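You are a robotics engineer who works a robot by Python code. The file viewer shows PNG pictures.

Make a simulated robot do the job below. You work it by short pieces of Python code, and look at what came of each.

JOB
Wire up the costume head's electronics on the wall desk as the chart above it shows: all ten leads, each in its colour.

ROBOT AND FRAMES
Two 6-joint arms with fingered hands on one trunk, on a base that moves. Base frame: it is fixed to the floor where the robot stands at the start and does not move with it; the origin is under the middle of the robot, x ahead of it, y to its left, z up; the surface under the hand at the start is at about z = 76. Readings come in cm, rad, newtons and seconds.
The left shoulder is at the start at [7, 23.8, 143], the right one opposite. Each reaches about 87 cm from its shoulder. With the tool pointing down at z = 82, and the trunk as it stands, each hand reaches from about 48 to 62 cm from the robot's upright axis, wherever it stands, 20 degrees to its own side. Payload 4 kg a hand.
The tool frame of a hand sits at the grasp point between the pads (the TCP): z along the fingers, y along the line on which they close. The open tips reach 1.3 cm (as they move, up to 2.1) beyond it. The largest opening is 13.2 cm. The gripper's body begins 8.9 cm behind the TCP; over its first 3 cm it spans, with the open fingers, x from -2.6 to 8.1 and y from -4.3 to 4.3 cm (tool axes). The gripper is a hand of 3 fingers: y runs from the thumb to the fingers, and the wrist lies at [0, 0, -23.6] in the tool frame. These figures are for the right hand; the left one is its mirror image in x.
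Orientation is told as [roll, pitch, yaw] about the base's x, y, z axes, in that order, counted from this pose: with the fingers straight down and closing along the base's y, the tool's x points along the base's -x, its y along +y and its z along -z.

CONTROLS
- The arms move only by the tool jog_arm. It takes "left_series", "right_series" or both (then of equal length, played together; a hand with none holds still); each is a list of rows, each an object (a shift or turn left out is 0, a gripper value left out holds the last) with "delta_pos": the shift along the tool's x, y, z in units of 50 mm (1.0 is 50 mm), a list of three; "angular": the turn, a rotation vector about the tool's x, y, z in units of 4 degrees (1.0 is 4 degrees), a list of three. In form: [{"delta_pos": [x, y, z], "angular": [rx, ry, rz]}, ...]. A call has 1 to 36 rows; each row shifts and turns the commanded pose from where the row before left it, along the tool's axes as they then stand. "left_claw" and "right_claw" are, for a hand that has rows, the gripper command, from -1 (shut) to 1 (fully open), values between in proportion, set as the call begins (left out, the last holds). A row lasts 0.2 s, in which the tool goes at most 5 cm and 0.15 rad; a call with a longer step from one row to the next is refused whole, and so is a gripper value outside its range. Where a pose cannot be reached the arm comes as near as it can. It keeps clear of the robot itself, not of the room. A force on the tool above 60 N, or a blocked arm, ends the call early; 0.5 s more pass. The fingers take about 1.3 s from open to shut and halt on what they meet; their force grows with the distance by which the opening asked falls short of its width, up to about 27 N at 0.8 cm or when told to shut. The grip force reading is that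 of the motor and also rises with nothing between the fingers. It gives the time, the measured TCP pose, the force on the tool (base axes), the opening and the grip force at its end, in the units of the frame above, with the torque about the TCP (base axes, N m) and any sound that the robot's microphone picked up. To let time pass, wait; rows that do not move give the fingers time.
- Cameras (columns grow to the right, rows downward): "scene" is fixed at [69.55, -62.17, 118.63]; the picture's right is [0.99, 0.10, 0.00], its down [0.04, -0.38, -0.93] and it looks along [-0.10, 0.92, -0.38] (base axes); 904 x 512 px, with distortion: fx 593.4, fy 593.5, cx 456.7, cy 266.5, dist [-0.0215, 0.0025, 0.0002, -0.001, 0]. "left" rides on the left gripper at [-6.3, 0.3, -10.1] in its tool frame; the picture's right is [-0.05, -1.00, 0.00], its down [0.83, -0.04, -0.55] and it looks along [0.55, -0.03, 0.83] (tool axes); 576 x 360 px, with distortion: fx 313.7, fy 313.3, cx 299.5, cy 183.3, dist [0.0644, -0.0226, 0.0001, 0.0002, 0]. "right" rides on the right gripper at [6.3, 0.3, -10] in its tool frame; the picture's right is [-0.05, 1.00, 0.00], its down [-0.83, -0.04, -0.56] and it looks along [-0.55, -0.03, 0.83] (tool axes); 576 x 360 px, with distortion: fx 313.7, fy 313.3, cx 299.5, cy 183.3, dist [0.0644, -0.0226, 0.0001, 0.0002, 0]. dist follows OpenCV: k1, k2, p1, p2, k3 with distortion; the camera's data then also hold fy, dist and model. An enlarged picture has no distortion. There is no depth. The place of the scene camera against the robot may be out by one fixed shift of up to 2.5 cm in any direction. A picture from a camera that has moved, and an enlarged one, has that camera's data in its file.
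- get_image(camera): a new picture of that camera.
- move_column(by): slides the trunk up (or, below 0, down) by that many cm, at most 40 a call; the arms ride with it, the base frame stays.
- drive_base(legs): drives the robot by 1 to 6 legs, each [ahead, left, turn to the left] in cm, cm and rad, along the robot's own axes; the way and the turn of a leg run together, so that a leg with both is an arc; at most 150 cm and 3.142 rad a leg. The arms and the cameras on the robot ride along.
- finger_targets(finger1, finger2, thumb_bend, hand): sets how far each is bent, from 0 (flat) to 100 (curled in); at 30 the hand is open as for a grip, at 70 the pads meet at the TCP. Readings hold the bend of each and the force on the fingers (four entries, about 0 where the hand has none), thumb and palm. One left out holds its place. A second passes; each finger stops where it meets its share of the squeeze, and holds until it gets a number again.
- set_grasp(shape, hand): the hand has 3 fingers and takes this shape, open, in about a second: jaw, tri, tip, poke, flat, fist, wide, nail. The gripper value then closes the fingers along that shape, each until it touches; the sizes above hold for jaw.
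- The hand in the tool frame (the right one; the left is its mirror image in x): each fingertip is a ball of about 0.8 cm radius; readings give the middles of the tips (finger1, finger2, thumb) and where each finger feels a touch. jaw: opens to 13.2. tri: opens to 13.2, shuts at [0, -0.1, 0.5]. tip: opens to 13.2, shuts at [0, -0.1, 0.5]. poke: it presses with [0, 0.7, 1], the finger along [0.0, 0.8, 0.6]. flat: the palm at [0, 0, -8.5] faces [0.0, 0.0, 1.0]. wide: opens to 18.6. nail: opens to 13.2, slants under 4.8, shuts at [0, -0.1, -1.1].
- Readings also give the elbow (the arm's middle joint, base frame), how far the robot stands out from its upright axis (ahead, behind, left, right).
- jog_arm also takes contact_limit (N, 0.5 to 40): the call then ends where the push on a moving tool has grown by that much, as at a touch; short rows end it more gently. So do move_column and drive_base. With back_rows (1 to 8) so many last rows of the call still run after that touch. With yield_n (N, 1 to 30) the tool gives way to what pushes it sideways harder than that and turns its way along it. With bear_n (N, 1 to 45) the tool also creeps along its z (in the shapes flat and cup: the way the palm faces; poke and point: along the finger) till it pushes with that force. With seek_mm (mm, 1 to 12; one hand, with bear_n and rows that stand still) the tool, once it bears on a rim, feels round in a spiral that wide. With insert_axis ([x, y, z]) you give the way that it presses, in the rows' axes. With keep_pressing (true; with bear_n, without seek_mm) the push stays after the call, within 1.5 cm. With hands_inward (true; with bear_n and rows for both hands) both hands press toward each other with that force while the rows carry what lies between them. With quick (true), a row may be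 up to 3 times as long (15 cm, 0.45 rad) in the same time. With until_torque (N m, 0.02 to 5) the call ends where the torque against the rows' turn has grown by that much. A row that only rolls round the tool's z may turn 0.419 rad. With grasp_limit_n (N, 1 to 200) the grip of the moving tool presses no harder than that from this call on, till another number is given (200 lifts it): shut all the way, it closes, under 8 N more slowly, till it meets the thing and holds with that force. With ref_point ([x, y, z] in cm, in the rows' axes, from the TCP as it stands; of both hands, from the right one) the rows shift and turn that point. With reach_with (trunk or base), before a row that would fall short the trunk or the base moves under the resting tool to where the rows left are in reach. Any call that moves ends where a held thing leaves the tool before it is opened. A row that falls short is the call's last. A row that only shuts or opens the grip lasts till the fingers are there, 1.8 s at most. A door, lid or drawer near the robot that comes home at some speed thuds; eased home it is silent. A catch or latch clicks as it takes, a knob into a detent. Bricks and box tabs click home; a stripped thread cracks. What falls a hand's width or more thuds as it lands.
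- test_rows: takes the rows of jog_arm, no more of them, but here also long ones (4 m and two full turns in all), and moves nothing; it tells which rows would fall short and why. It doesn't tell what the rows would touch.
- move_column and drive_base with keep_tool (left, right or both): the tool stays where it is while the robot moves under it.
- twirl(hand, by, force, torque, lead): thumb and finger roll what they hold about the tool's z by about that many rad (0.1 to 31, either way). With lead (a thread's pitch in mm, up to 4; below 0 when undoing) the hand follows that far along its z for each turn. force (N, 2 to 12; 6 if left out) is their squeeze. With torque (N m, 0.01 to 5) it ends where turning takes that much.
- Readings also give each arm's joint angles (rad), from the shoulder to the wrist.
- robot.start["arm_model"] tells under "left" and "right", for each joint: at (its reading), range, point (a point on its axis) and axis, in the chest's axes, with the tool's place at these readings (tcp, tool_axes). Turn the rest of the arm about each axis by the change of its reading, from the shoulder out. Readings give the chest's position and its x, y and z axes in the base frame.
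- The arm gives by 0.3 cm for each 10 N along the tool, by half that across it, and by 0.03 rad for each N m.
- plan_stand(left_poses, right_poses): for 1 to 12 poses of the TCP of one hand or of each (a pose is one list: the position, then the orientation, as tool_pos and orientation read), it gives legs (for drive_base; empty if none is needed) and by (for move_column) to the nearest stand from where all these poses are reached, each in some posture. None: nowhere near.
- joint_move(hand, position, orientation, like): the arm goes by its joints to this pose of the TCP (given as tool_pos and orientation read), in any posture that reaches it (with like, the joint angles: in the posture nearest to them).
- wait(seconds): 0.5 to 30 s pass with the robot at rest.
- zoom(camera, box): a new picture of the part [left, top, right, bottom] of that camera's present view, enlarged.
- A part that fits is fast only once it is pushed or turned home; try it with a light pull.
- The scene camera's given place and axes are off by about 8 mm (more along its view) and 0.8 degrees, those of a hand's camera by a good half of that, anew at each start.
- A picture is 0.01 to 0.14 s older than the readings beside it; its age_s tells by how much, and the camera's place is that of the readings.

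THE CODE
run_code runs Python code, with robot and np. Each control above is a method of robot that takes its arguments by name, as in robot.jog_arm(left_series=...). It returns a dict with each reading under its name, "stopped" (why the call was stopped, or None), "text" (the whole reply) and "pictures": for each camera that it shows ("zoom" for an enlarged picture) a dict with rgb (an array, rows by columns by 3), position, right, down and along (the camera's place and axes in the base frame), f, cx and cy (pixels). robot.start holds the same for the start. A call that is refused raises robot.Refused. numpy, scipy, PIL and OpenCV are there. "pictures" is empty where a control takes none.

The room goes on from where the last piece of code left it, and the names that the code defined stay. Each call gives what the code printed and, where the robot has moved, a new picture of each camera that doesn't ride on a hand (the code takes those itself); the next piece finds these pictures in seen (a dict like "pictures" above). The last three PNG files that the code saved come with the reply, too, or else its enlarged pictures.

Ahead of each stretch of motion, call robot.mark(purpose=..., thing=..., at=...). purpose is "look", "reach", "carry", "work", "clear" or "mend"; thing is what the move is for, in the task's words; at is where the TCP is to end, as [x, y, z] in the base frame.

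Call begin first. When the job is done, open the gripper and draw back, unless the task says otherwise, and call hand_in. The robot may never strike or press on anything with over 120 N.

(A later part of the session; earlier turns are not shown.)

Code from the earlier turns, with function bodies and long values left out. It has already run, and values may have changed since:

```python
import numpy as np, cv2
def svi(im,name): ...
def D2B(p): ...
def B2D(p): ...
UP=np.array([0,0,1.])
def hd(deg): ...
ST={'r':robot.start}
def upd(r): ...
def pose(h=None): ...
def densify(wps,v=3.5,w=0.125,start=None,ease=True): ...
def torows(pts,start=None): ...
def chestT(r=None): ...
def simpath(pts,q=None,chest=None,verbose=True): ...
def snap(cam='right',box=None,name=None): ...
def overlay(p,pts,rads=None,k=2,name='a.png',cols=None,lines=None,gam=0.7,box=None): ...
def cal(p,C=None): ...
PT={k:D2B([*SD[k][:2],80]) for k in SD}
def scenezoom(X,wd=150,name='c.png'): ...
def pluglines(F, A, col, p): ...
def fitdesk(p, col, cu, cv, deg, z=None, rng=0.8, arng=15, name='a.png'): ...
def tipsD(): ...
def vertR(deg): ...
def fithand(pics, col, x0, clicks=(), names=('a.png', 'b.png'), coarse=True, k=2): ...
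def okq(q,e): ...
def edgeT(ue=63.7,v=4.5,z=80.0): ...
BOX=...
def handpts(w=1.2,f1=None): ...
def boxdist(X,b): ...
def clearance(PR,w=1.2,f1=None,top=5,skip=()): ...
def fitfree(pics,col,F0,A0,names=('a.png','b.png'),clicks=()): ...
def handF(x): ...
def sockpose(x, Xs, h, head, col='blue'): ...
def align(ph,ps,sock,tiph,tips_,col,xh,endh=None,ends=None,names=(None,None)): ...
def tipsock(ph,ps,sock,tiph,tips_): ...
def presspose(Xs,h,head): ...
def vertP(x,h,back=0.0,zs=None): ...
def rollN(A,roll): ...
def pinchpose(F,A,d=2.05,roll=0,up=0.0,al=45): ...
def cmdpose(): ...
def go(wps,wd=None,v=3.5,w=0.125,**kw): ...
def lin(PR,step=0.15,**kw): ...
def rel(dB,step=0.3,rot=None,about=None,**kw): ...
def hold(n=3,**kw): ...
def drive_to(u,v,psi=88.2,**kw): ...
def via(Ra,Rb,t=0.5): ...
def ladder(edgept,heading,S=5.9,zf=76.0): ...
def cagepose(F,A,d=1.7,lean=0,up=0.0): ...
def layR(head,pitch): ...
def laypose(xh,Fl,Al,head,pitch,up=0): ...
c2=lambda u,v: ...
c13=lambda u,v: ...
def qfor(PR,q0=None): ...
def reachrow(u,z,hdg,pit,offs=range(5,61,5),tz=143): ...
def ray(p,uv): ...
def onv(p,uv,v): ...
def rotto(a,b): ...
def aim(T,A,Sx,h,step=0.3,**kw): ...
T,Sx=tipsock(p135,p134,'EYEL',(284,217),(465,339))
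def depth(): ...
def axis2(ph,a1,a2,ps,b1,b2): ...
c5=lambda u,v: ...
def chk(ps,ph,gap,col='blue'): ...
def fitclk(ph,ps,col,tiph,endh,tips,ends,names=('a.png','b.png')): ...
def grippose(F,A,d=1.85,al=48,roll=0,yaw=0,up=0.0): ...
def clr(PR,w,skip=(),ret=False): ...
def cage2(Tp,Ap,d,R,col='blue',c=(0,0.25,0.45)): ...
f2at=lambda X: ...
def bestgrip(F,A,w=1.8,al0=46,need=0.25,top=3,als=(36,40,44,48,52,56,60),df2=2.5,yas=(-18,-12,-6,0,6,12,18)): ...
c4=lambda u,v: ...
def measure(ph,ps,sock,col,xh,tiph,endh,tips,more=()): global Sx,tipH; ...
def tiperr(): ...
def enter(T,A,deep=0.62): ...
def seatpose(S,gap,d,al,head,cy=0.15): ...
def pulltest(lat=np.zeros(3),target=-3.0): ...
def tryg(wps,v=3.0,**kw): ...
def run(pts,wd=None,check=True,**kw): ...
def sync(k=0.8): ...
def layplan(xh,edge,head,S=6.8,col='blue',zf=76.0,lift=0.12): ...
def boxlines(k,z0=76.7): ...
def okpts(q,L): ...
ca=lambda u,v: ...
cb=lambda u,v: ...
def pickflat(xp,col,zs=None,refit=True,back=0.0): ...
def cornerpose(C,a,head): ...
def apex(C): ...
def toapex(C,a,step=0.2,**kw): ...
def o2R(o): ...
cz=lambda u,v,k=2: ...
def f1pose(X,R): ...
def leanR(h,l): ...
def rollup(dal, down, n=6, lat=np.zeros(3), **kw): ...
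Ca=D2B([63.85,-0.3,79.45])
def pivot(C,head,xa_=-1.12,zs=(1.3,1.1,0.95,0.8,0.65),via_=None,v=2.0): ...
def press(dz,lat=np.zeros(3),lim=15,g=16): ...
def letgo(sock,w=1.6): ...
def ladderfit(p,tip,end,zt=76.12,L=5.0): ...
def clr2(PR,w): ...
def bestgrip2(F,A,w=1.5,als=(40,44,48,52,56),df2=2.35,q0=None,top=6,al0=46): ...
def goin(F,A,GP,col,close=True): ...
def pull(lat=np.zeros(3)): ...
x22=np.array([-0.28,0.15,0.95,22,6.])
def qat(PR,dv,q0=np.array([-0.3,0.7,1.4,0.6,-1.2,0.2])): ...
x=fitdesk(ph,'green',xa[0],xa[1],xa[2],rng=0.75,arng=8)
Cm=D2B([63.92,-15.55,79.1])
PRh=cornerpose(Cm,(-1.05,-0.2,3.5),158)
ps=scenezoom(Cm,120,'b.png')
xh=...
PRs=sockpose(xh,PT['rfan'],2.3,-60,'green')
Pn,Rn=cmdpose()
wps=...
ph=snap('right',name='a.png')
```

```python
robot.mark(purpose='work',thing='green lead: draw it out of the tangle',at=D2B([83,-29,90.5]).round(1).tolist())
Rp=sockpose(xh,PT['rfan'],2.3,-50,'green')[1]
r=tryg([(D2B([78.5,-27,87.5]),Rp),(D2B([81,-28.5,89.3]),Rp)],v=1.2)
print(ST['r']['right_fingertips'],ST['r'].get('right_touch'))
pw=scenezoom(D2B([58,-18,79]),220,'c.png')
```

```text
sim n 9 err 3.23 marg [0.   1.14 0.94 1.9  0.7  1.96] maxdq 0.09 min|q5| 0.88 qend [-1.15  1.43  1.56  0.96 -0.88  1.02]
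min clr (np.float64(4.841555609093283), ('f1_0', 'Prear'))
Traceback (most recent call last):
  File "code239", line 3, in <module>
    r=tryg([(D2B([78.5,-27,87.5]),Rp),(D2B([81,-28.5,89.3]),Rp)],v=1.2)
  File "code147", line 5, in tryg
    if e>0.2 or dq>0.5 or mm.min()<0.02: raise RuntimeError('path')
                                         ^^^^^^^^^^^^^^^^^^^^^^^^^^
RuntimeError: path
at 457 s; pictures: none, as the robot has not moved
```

```python
for h in (105,115,130,150):
    for l in (32,42,52):
        out=[]
        for X in ([79,-27,87.5],[81,-28.5,89.3],[83,-29,90.5]):
            PR=(D2B(X),leanR(h,l));q,e,m=qfor(PR);out.append('%.2f/%.2f/%.1f'%(e,m,clr(PR,0.8)))
        print(h,l,out)
```

```text
105 32 ['0.00/0.38/4.2', '0.00/0.22/4.9', '0.00/0.14/3.0']
105 42 ['0.00/0.49/4.0', '0.00/0.52/4.7', '0.00/0.49/3.2']
105 52 ['0.01/0.31/3.5', '0.00/0.33/4.5', '0.01/0.36/3.4']
115 32 ['0.00/0.30/4.5', '0.00/0.10/4.9', '7.41/0.00/3.4']
115 42 ['0.00/0.53/4.3', '0.00/0.42/4.8', '0.00/0.37/3.8']
115 52 ['0.00/0.34/3.9', '0.00/0.38/4.5', '0.00/0.42/4.0']
130 32 ['0.00/0.17/5.0', '4.56/0.00/5.1', '13.40/0.00/4.1']
130 42 ['0.00/0.40/4.9', '0.00/0.27/5.0', '0.00/0.18/4.3']
130 52 ['0.00/0.42/4.7', '0.00/0.47/4.8', '0.00/0.43/4.4']
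150 32 ['0.00/0.00/5.1', '29.78/0.11/5.5', '31.74/0.14/4.7']
150 42 ['0.00/0.23/5.3', '0.00/0.07/5.3', '15.20/0.02/5.0']
150 52 ['0.00/0.39/5.3', '0.00/0.28/5.2', '0.00/0.21/5.1']
at 457 s; pictures: none, as the robot has not moved
```

```python
Rp=leanR(120,42)
r=tryg([(D2B([78.5,-27,87.5]),Rp),(D2B([81,-28.5,89.3]),Rp)],v=1.2)
print(ST['r']['right_fingertips'],ST['r'].get('right_touch'))
pw=scenezoom(D2B([58,-18,79]),220,'c.png')
```

```text
sim n 9 err 0.01 marg [0.37 1.36 1.05 2.09 0.56 1.91] maxdq 0.05 min|q5| 1.35 qend [-0.78  1.12  1.43  0.77 -1.35  1.09]
min clr (np.float64(4.363820785721632), ('f1_0', 'Prear'))
t 461.1 stop None | D [ 81.06 -28.48  89.27] o [0.001, -0.731, -0.732] F [-2.  -0.6  0.8] w 0.71 gf 5.1 ff [0.5, 2.5, 0.1, 0.0, 2.9, 0.0] q [-0.79  1.12  1.43  0.78 -1.34  1.09]
   lag [ 0.06  0.02 -0.03]
[[1.14, 0.83, 0.43], [-1.19, 1.08, 0.53], [0.05, -1.27, 0.23]] [[0.75, 0.71, 1.26], [-0.83, 0.48, 0.37], [-0.24, -0.45, 0.41]]
at 461 s; pictures: scene, c.png
```

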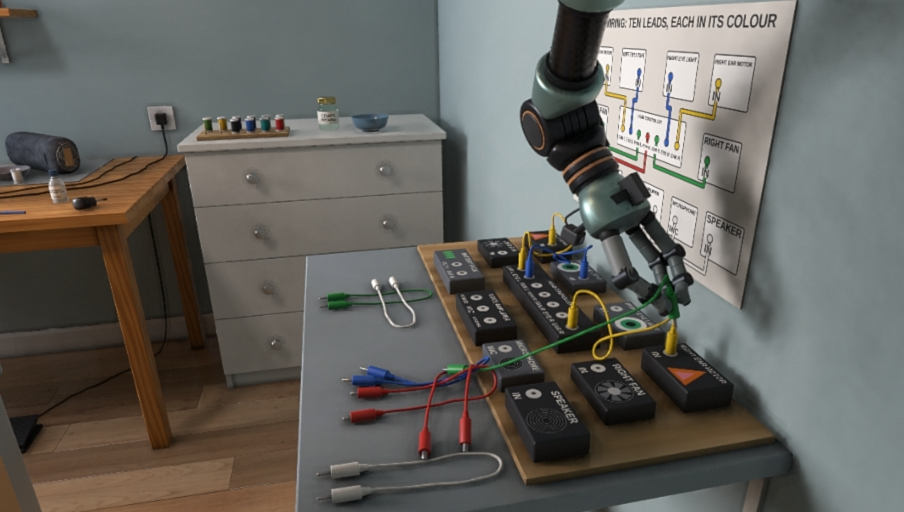

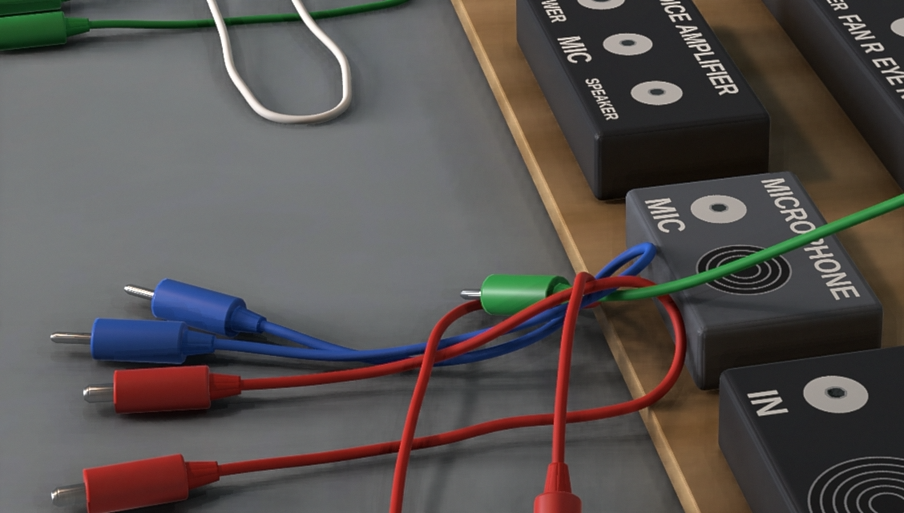

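```python
r=upd(robot.wait(seconds=1.0));print(B2D(r['right_force']))
pw=scenezoom(D2B([60,-19,78]),90,'c.png');ph=snap('right',name='a.png')
```

```text
[ 0.41612541 -0.66093845  0.7       ]
at 465 s; pictures: scene, c.png, a.png
```

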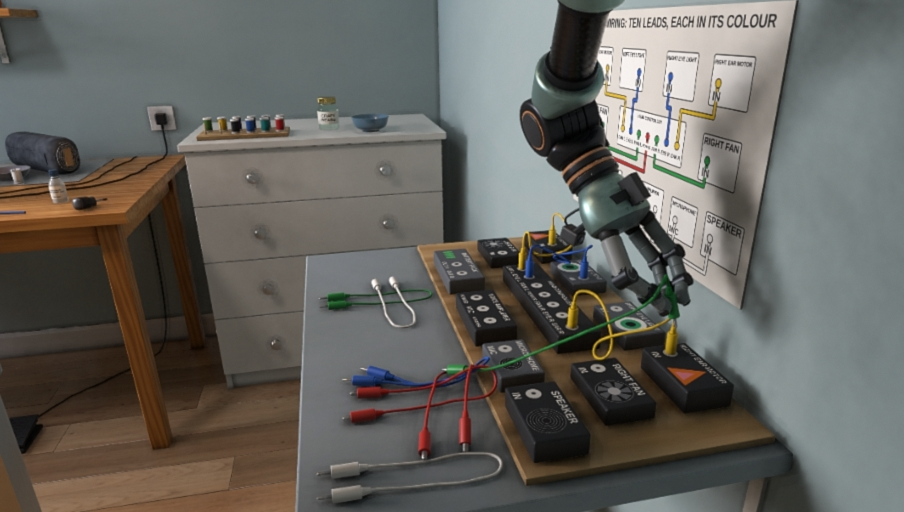

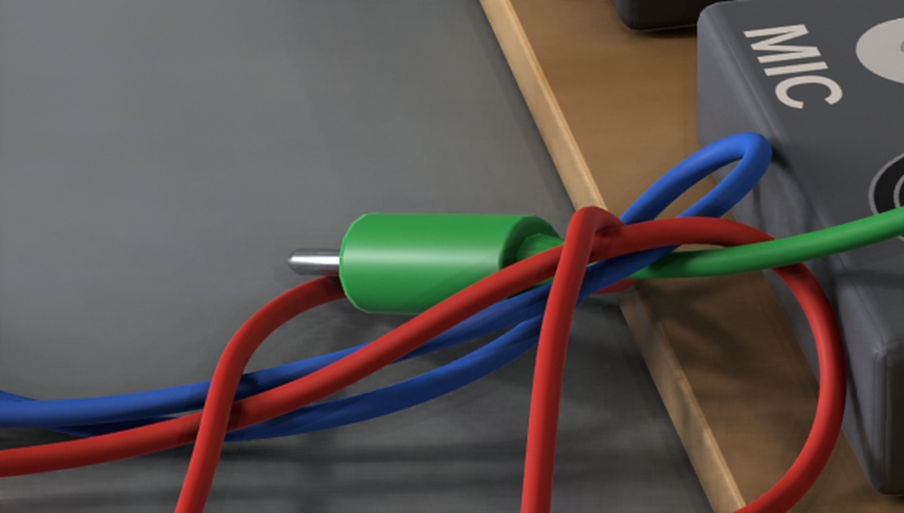

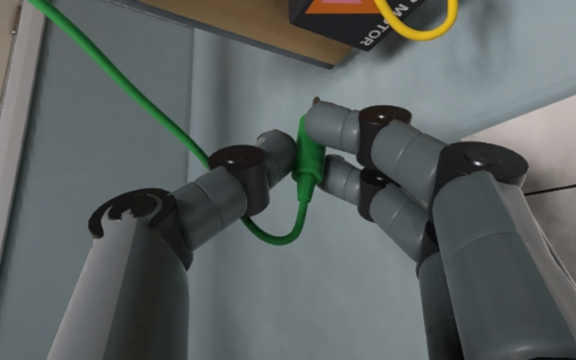

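```python
Rp=leanR(113,44)
r=tryg([(D2B([82.3,-31.0,90.6]),Rp)],v=0.8)
print(ST['r']['right_fingertips'],ST['r'].get('right_touch'))
pw=scenezoom(D2B([59,-19,78]),160,'c.png')
```

```text
sim n 6 err 0.00 marg [0.33 1.39 1.08 1.96 0.65 1.88] maxdq 0.03 min|q5| 1.35 qend [-0.82  1.17  1.37  0.9  -1.35  1.12]
min clr (np.float64(4.242178046757729), ('f2_0', 'wall'))
t 466.1 stop None | D [ 82.17 -30.9   90.62] o [0.009, -0.768, -0.861] F [-0.2  0.8 -0.4] w 0.71 gf 5.2 ff [0.3, 2.7, 0.1, 0.0, 2.9, 0.0] q [-0.83  1.18  1.37  0.91 -1.34  1.13]
   lag [-0.13  0.1   0.02]
[[1.14, 0.83, 0.43], [-1.19, 1.08, 0.53], [0.02, -1.12, 0.25]] [None, [-0.81, 0.57, 0.33], [-0.22, -0.55, 0.29]]
at 466 s; pictures: scene, c.png
```

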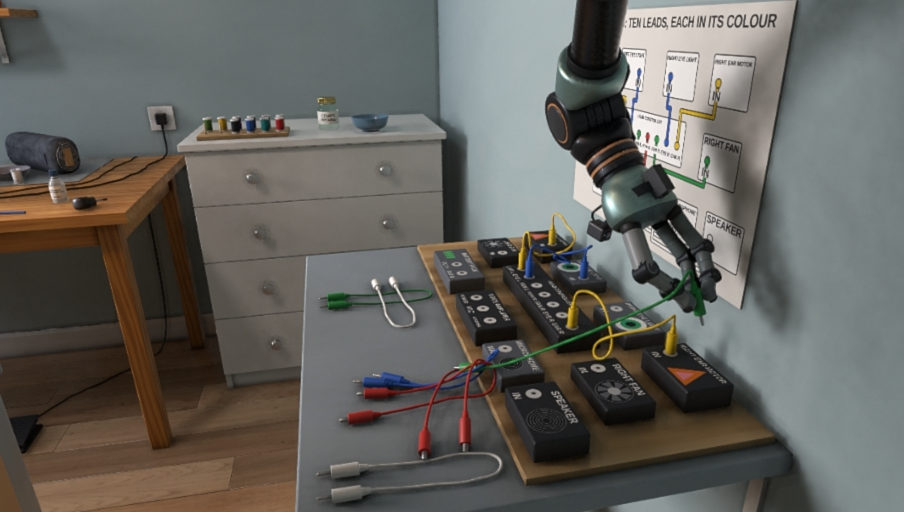

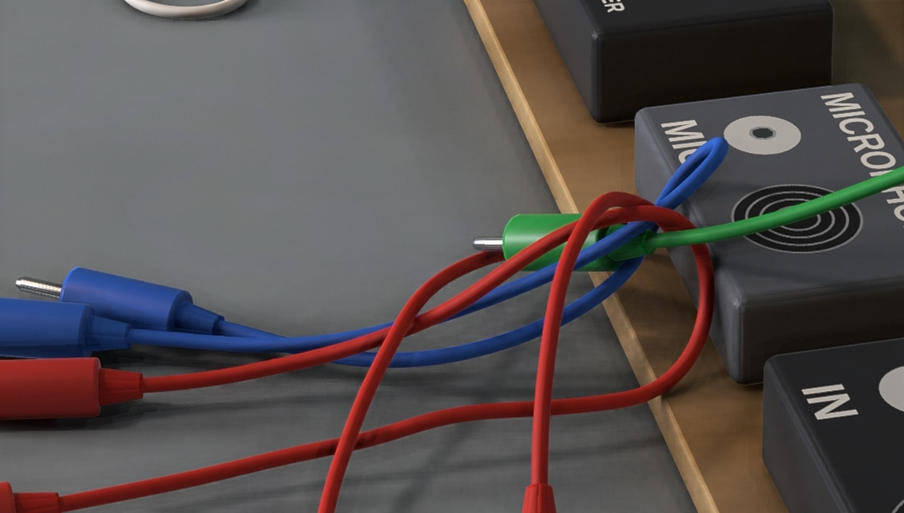

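```python
Rp=leanR(108,47)
r=tryg([(D2B([83.5,-34.5,91.5]),Rp)],v=0.8)
print(ST['r']['right_fingertips'],ST['r'].get('right_touch'))
pw=scenezoom(D2B([60,-19,78]),160,'c.png')
```

```text
sim n 7 err 0.01 marg [0.29 1.38 1.15 1.89 0.66 1.87] maxdq 0.01 min|q5| 1.34 qend [-0.86  1.19  1.29  0.97 -1.34  1.12]
min clr (np.float64(2.822524179101387), ('f2_1', 'wall'))
t 468.2 stop None | D [ 83.62 -34.38  91.47] o [-0.004, -0.82, -0.94] F [0.8 1.  0. ] w 0.71 gf 5.1 ff [0.2, 2.6, 0.1, 0.0, 3.0, 0.0] q [-0.86  1.18  1.28  0.97 -1.34  1.11]
   lag [ 0.12  0.12 -0.03]
[[1.14, 0.83, 0.43], [-1.19, 1.08, 0.53], [0.02, -1.12, 0.25]] [[0.75, 0.69, 1.19], [-0.87, 0.6, 0.41], [-0.21, -0.48, 0.29]]
at 468 s; pictures: scene, c.png
```

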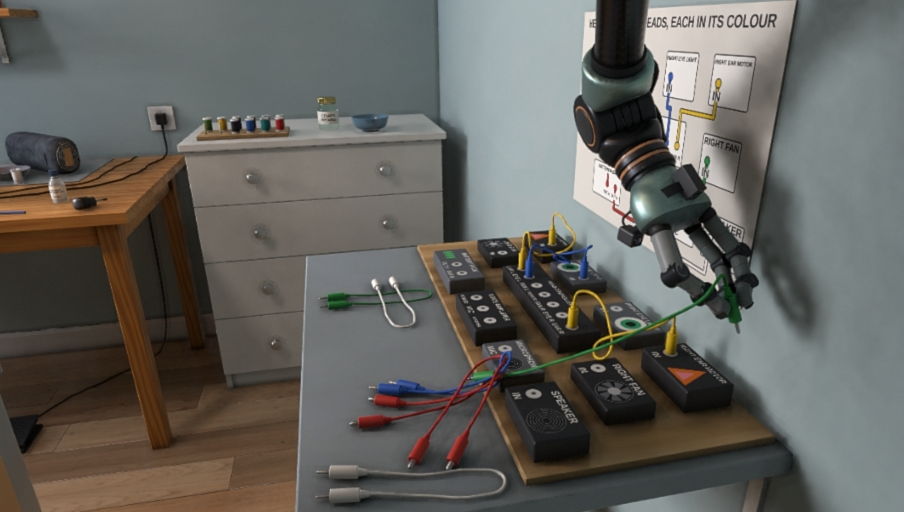

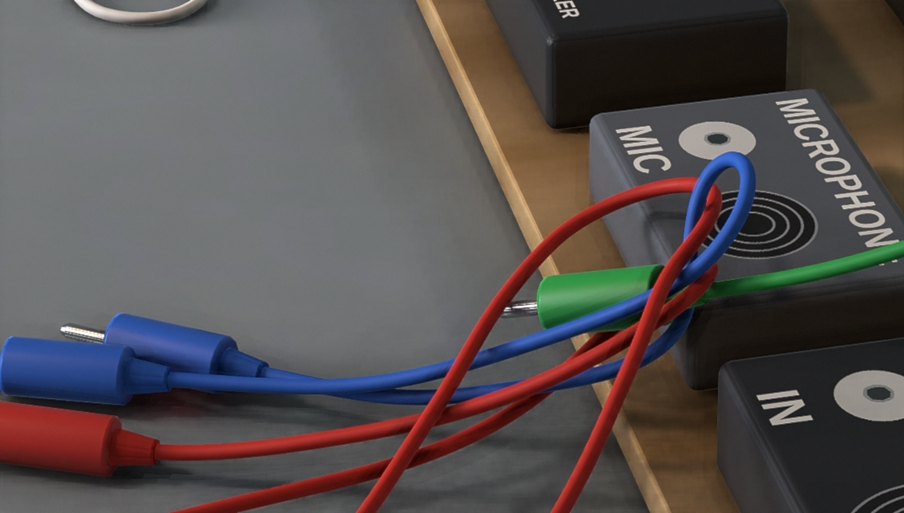

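```python
ph=snap('right');ps=scenezoom(pose()[0],130,'b.png');xh=fithand([ph,ps],'green',xh,names=(None,None),coarse=False)
PRs=sockpose(xh,PT['rfan'],2.3,-62,'green')
robot.mark(purpose='carry',thing='green lead plug to the right fan',at=PRs[0].round(1).tolist())
r=tryg([(D2B([78,-29,88]),leanR(118,42)),(PRs[0]+D2B([0,-1.0,1.5]),PRs[1]),PRs],v=2.0)
print(ST['r']['right_fingertips'],ST['r'].get('right_touch'))
ph=snap('right',box=[220,30,412,230],name='a.png');ps=scenezoom(PT['rfan']+UP*2.5,130,'b.png');pw=scenezoom(D2B([60,-20,78]),190,'c.png')
```

```text
in hand [-0.02  0.27  0.71 28.35  9.15] score [np.float64(0.3), np.float64(0.58)] click 0.0
   tip s 0.39 dist 1.26 [ 0.98  0.5  -0.62]
   tip s -0.58 dist 1.31 [-0.9   0.9   0.32]
   tip s -0.60 dist 1.34 [ 0.32 -1.3   0.06]
sim n 10 err 0.00 marg [0.3  1.34 0.99 1.92 0.6  1.84] maxdq 0.12 min|q5| 1.25 qend [-0.66  0.94  1.43  0.71 -1.27  0.74]
min clr (np.float64(2.8472999609978586), ('f1nail', 'rfan'))
t 471.2 stop None | D [ 75.33 -24.31  83.39] o [-0.175, -0.489, -0.399] F [ 0.2  0.5 -0.5] w 0.52 gf 3.1 ff [0.0, 2.2, 0.1, 0.0, 2.2, 0.0] q [-0.66  0.95  1.43  0.72 -1.26  0.74]
   lag [ 0.   -0.03 -0.02]
[[1.18, 0.77, 0.49], [-1.19, 1.08, 0.53], [0.02, -1.19, 0.41]] [None, [-0.75, 0.56, 0.41], [-0.23, -0.49, 0.41]]
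at 471 s; pictures: scene, a.png, b.png, c.png
```

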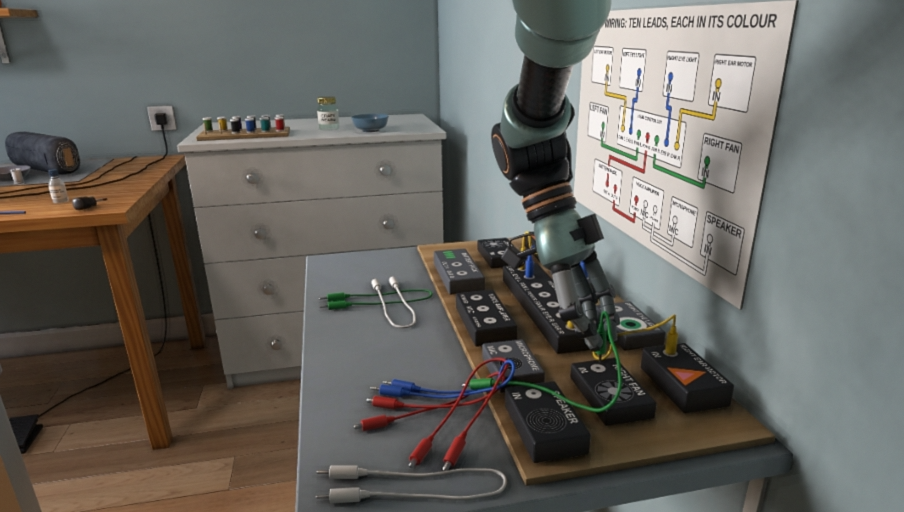

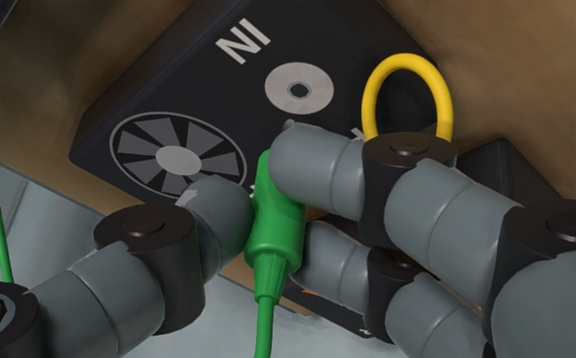

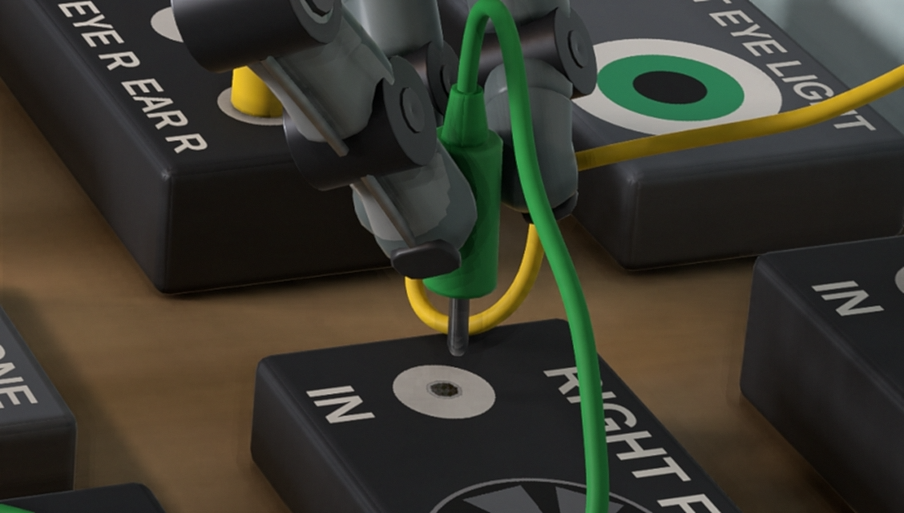

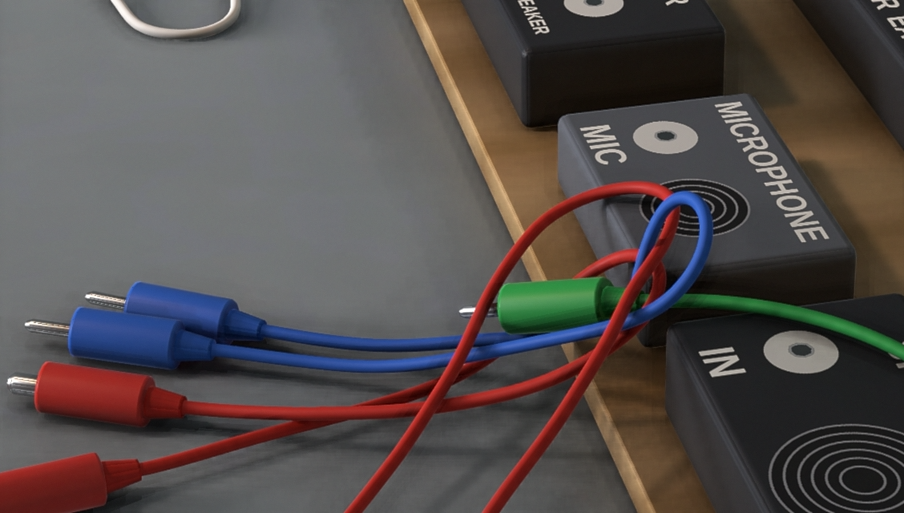

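```python
T,A,xh=measure(ph,ps,'rfan','green',xh,(290,119),(266,299),(458,355),more=[(1,'end',(468,88))])
assert np.linalg.norm(B2D(T-Sx)[:2])<0.9 and A[2]<-0.97
robot.mark(purpose='work',thing='green lead plug into the right fan',at=(pose()[0]-UP*2.3).round(1).tolist())
d=enter(T,A)
print(ST['r']['right_fingertips'],ST['r'].get('right_touch'),tipsD()[:,2]-Sx[2])
ph=snap('right');ps=scenezoom(PT['rfan']+UP*1.5,130,'b.png');chk(ps,ph,1.4-d,'green')
```

```text
tip-socket [ 0.07 -0.23  0.82] [[298.5, 89.2], [443.5, 391.0]]
in hand [-0.05  0.17  0.77 25.47  8.05] score [np.float64(0.36), np.float64(0.37)] click 0.042
   tip s 0.36 dist 1.35 [ 1.08  0.55 -0.6 ]
   tip s -0.57 dist 1.36 [-0.9   0.99  0.27]
   tip s -0.48 dist 1.32 [ 0.27 -1.29  0.07]
axis [ 0.026 -0.045 -0.999] sock-PT [ 0.03 -0.02  0.04]
t 472.0 stop None | D [ 75.48 -24.26  83.02] o [-0.156, -0.443, -0.407] F [-0.4 -0.4  0.3] w 0.52 gf 3.1 ff [0.1, 2.2, 0.1, 0.1, 2.2, 0.0] q [-0.7   0.97  1.43  0.77 -1.18  0.74]
   lag [ 0.13 -0.04  0.02]
   tip rel socket [ 0.14 -0.03  0.43]
t 473.8 stop None | D [ 75.12 -24.03  82.12] o [-0.16, -0.439, -0.409] F [-0.1  0.3  1.5] w 0.59 gf 4.8 ff [1.5, 3.5, 0.0, 0.0, 3.4, 0.0] q [-0.65  0.93  1.38  0.74 -1.19  0.7 ]
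   lag [-0.19  0.19  0.16]
   tip rel socket [-0.24  0.2  -0.47]
[[1.22, 0.75, 0.39], [-1.19, 1.08, 0.53], [-0.01, -1.18, 0.32]] [[0.66, 0.6, 1.26], [-0.68, 0.6, 0.38], [-0.24, -0.37, 0.26]] [2.00158216 2.86158216 2.87158216]
at 474 s; pictures: scene, a.png, b.png
```

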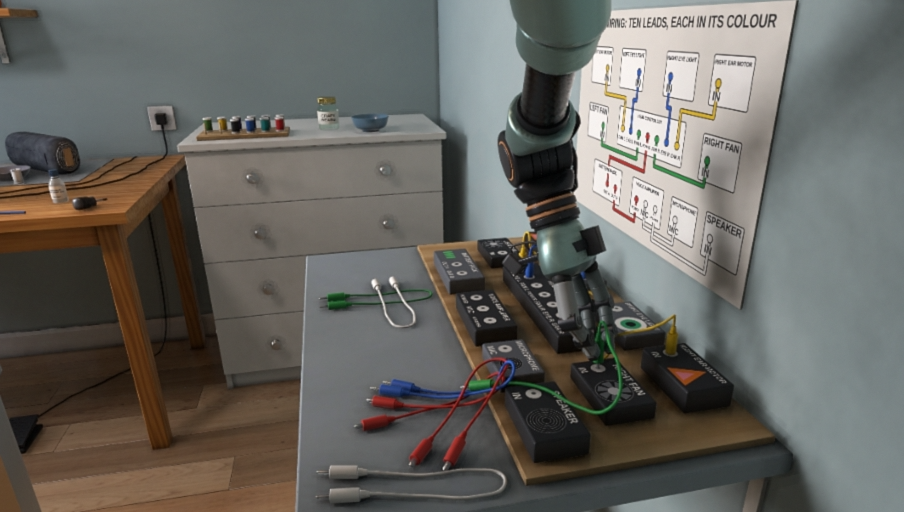

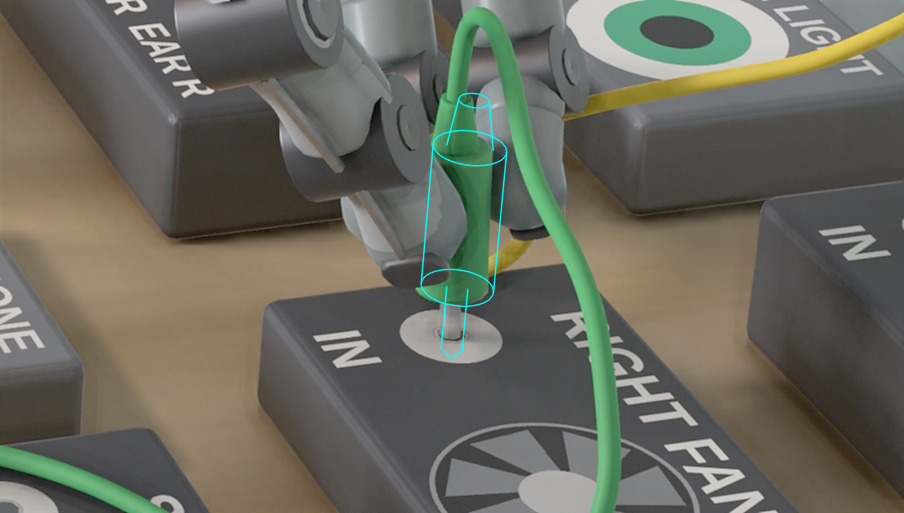

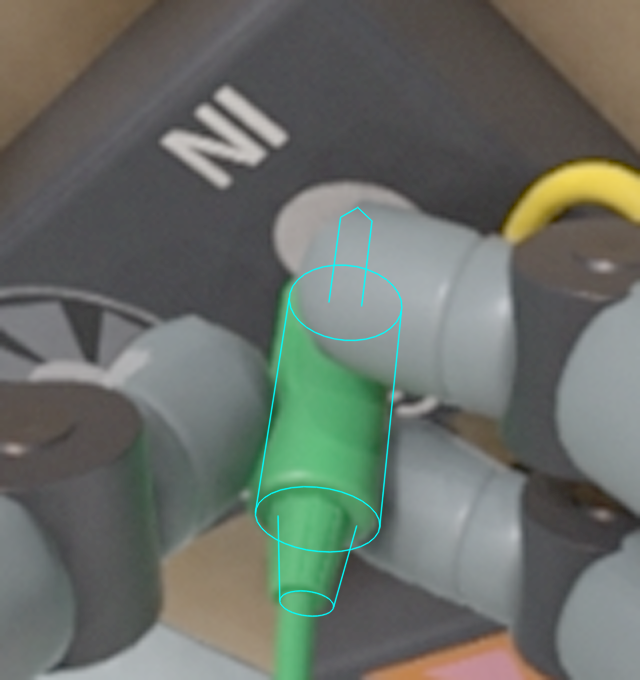

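```python
r=rollup(5,0.35,n=4,lat=D2B([0.22,-0.15,0]),wd=0,grasp_limit_n=8)
print(ST['r']['right_fingertips'],ST['r'].get('right_touch'),tipsD()[:,2]-Sx[2]);depth()
ph=snap('right');ps=scenezoom(PT['rfan']+UP*1.5,130,'b.png');chk(ps,ph,0.7,'green')
if tipsD()[0,2]-Sx[2]>1.6 and ST['r']['right_finger forces'][1]>2.5 and np.linalg.norm(ST['r']['right_force'][:2])<3 and np.linalg.norm(tiperr()[:2])<0.25:
    r=press(1.45)
    ph=snap('right');ps=scenezoom(PT['rfan']+UP*1.5,110,'c.png');q=cal(ps);overlay(q,[],lines=pluglines(Sx,-UP,'green',q),name='c.png',k=1.0,gam=0.55)
```

```text
[-0.72  0.97  1.39  0.84 -1.06  0.7 ]
t 475.1 stop None | D [ 75.43 -24.28  81.84] o [-0.125, -0.359, -0.418] F [-0.6  2.5  2.2] w 0.55 gf 8.0 ff [4.9, 5.6, 0.0, 0.2, 6.1, 0.1] q [-0.73  0.98  1.39  0.84 -1.06  0.69]
   lag [-0.   -0.    0.09]
[[1.2, 0.62, 0.4], [-1.24, 0.99, 0.46], [0.0, -0.96, 0.28]] [[0.71, 0.38, 1.3], [-0.71, 0.76, 0.38], [-0.21, -0.44, 0.28]] [1.83158216 2.59158216 2.55158216]
   tip rel socket [-0.06  0.22 -0.77]
t 478.4 stop None | D [ 75.38 -24.43  80.78] o [-0.129, -0.368, -0.418] F [-1.2 -2.4 12.5] w 0.35 gf 16.0 ff [0.0, 11.1, 0.0, 0.0, 14.8, 0.0] q [-0.68  0.93  1.34  0.8  -1.07  0.65]
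   lag [-0.05 -0.15  0.48]
[[1.18, 0.01, 0.16], [-1.24, 0.99, 0.46], [0.05, -0.76, 0.23]] [None, [-0.73, 0.72, 0.34], [-0.05, -0.2, 0.19]] [1.07158216 1.54158216 1.50158216]
at 479 s; pictures: scene, a.png, b.png, c.png
```

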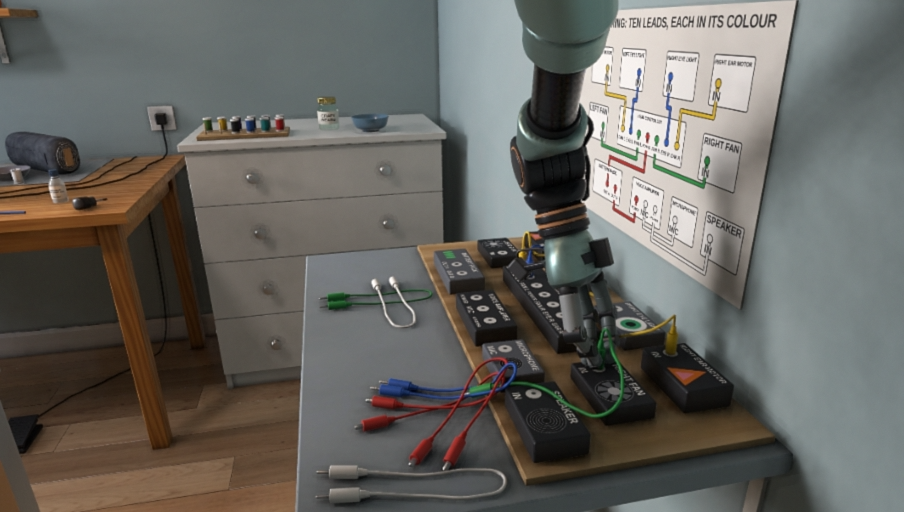

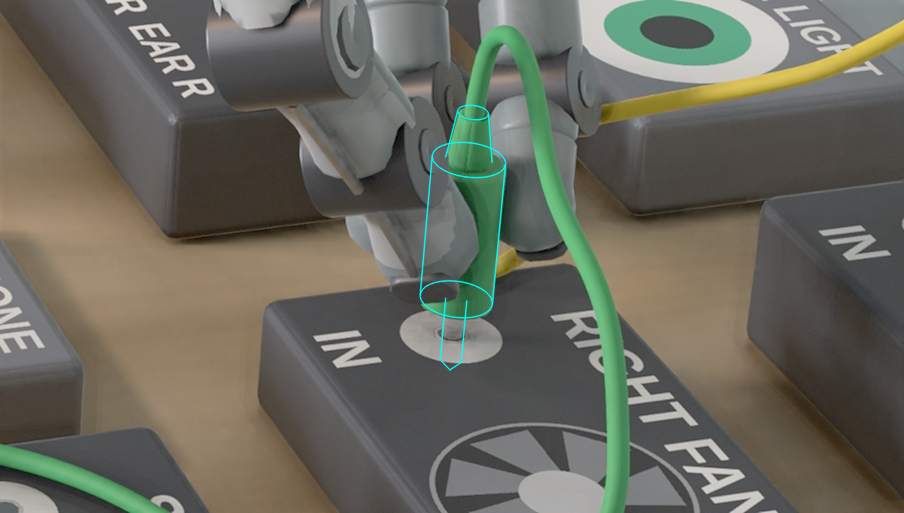

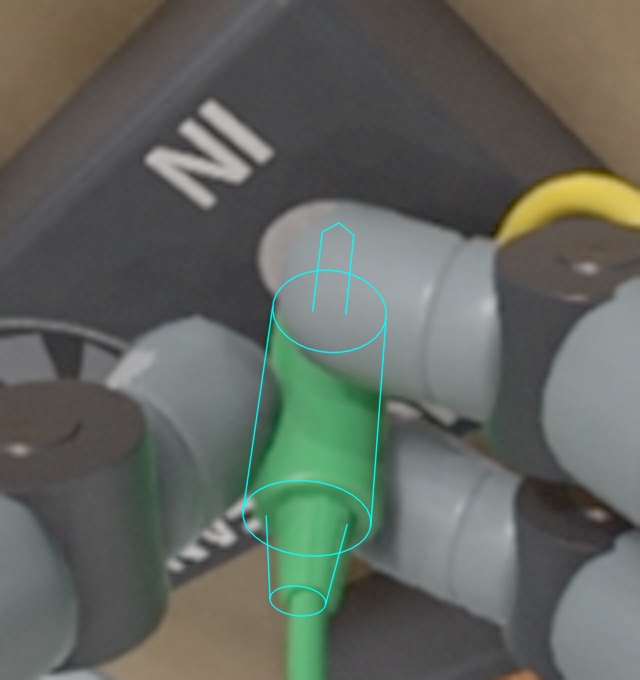

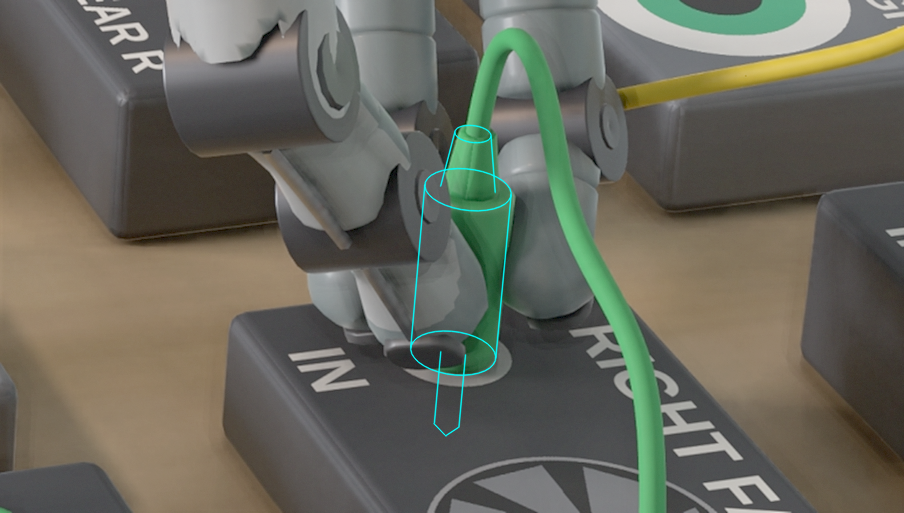

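```python
fz=pull(D2B([0,0.08,0]))
ps=scenezoom(PT['rfan']+UP*1.5,110,'b.png');q=cal(ps);overlay(q,[],lines=pluglines(Sx,-UP,'green',q),name='b.png',k=1.0,gam=0.55)
assert fz<-1.5
letgo('rfan');PT['rfan']=Sx.copy()
Pn,Rn=cmdpose()
look=(D2B([60,-24,90]),leanR(185,14))
robot.mark(purpose='reach',thing='red lead on top of the bunch',at=D2B([53,-28,77.5]).round(1).tolist())
wps=[(Pn-Rn[:,2]*2.5+UP*0.3,Rn),(Pn-Rn[:,2]*6+UP*0.3+D2B([-0.5,0,0]),leanR(135,32)),(D2B([66,-22,90]),leanR(165,25)),look]
pts=densify(wps,3.5,0.125,start=cmdpose());simpath(pts);print(robot.test_rows(right_series=torows(pts,cmdpose()))['text'][:100])
```

```text
t 479.4 stop None | D [ 75.5  -24.46  81.02] o [-0.133, -0.359, -0.42] F [-2.1 -1.8 -0.8] w 0.22 gf 9.7 ff [2.2, 6.8, 0.0, 0.0, 8.4, 0.0] q [-0.7   0.95  1.36  0.82 -1.06  0.66]
   lag [ 0.07 -0.26 -0.04]
t 480.0 stop None | D [ 75.21 -24.41  81.08] o [-0.131, -0.357, -0.42] F [-2.  -0.7 -3. ] w 0.15 gf 8.5 ff [2.5, 6.3, 0.1, 0.0, 7.2, 0.1] q [-0.7   0.95  1.36  0.83 -1.06  0.67]
   lag [-0.23 -0.22 -0.16]
t 481.2 stop None | D [ 75.42 -24.34  81.09] o [-0.129, -0.36, -0.419] F [-0.1  0.   1.4] w 1.72 gf 0.2 ff [1.9, 0.1, 0.0, 0.0, 0.0, 0.0] q [-0.7   0.95  1.36  0.82 -1.06  0.66]
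   lag [-0.01 -0.14  0.  ]
sim n 12 err 23.32 marg [0.   0.77 0.17 2.   0.74 1.31] maxdq 0.27 min|q5| 0.91 qend [-1.15  1.77  2.35 -0.1  -0.92  1.7 ]
right hand would fall short: row 8, 9, 10, 11 (row 8: joint 1 at its end (1 is at the shoulder); sho
at 481 s; pictures: scene, b.png
```

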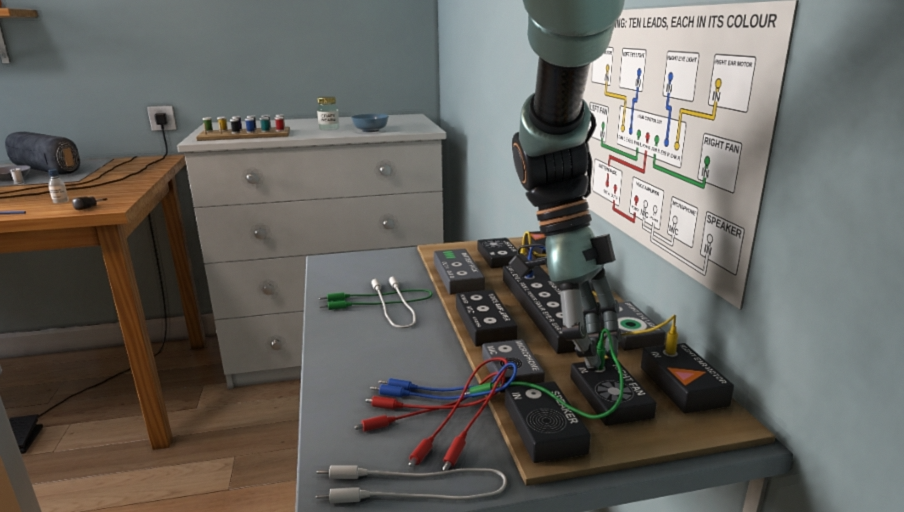

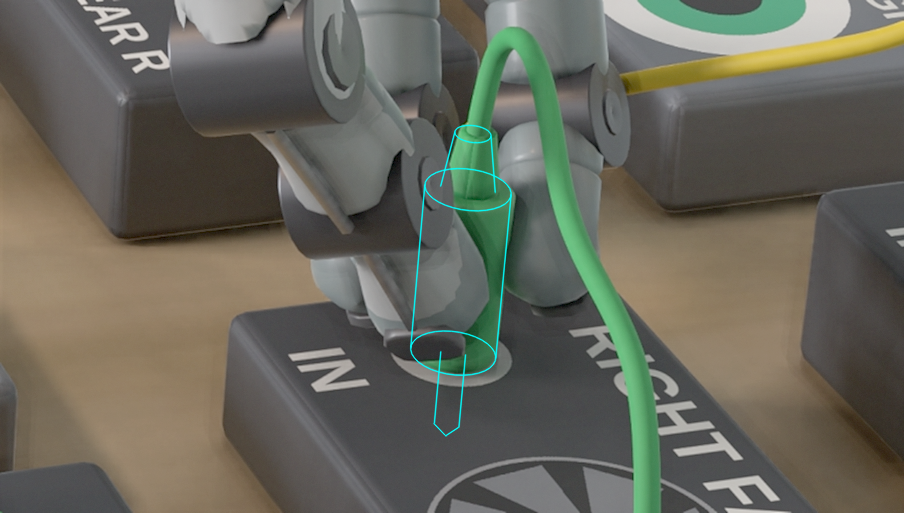

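```python
pk=scenezoom(D2B([62,-23.5,79]),80,'a.png');pw=scenezoom(D2B([56,-25,77.5]),200,'b.png')
im=np.asarray(pk['rgb']);svi((255*(cv2.resize(im,None,fx=1.5,fy=1.5,interpolation=cv2.INTER_CUBIC)/255.)**0.6).astype(np.uint8),'a.png')
```

```text
at 481 s; pictures: b.png, a.png
```

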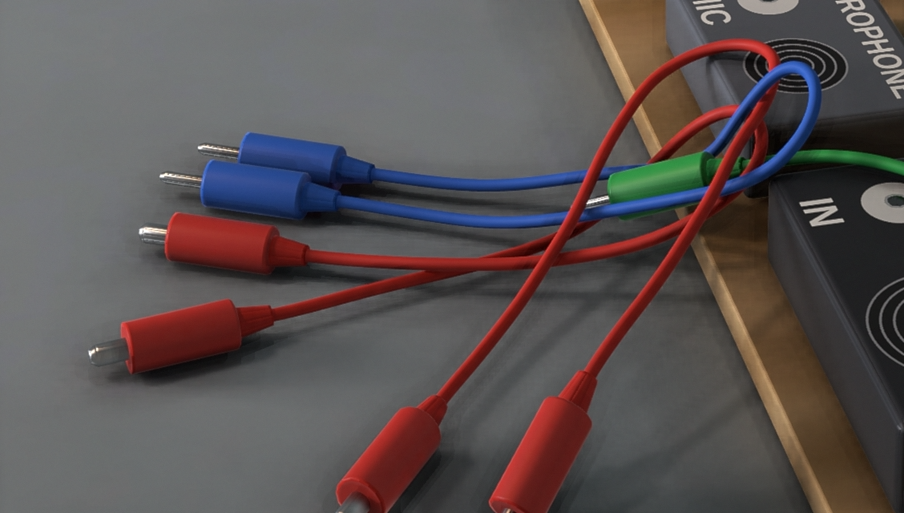

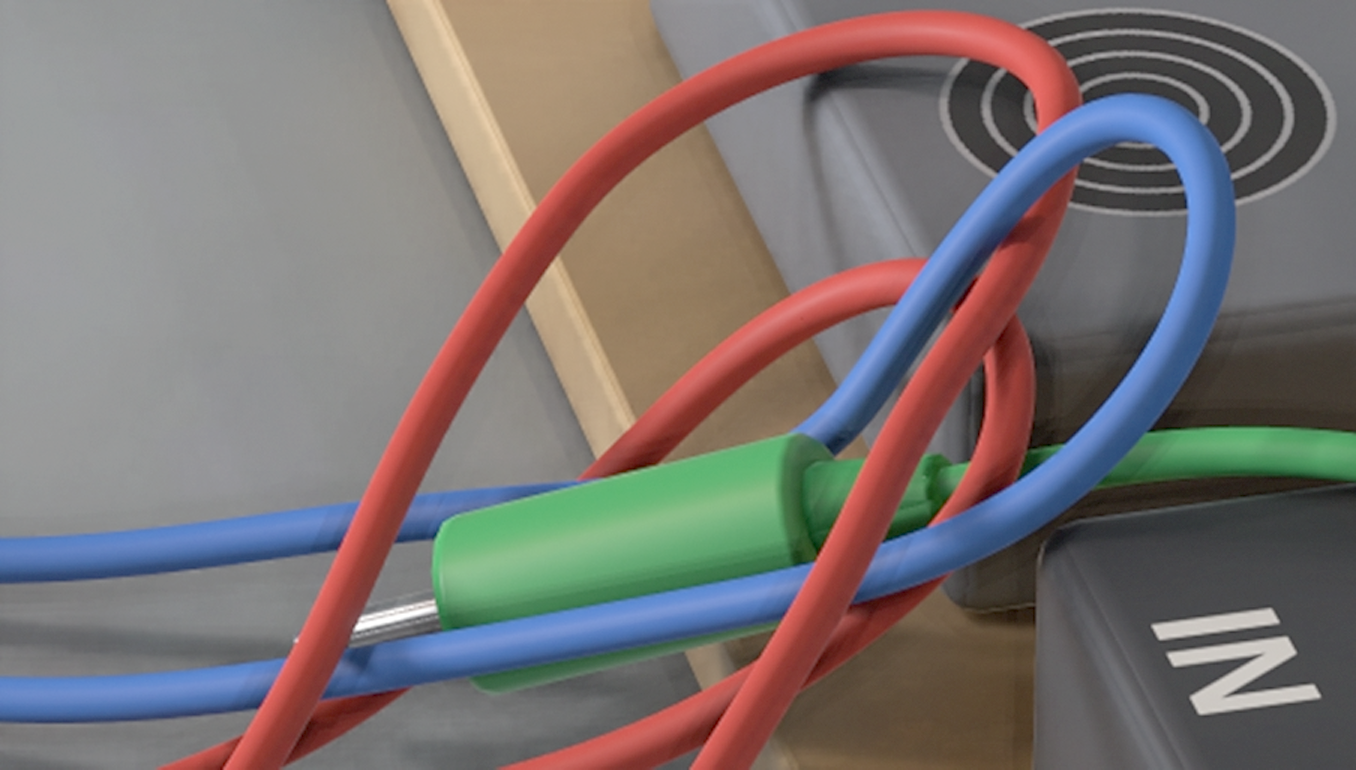

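```python
pr=scenezoom(D2B([55,-29,77]),110,'b.png')
xr=fitdesk(pr,'red',54.3,-29.2,238,z=76.8,rng=1.0,arng=15,name='a.png')
c0,Rc0=chestT()
tests={'pick':vertP(xr,0.72),'hover':vertP(xr,4),'w1':(D2B([50.5,-23,83]),vertR(195)),'w2':(D2B([53,-12,85]),vertR(140)),'w3':(D2B([59,-3,85]),vertR(115)),'ampFL':cornerpose(Ca,(-1.1,-0.2,0.7),160),'batA':sockpose(x22,PT['batA'],0,0,'red')}
for k,PR in tests.items():
    print(k.ljust(9),' | '.join('%d: %s'%(-32+dv,('%.2f'%qat(PR,dv)[2] if qat(PR,dv)[1]<0.05 else 'X   ')) for dv in (0,-4,-8,-12,-16)))
```

```text
plug centre [ 54.11 -29.89 246.01] score 0.26
pick      -32: 0.11 | -36: 0.20 | -40: 0.30 | -44: 0.41 | -48: 0.52
hover     -32: 0.00 | -36: 0.10 | -40: 0.21 | -44: 0.33 | -48: 0.46
w1        -32: 0.13 | -36: 0.25 | -40: 0.38 | -44: 0.52 | -48: 0.65
w2        -32: 0.44 | -36: 0.58 | -40: 0.64 | -44: 0.57 | -48: 0.53
w3        -32: 0.73 | -36: 0.65 | -40: 0.59 | -44: 0.57 | -48: 0.57
ampFL     -32: 0.79 | -36: 0.75 | -40: 0.74 | -44: 0.77 | -48: 0.51
batA      -32: 0.76 | -36: 0.75 | -40: 0.52 | -44: X    | -48: X
at 481 s; pictures: b.png, a.png
```

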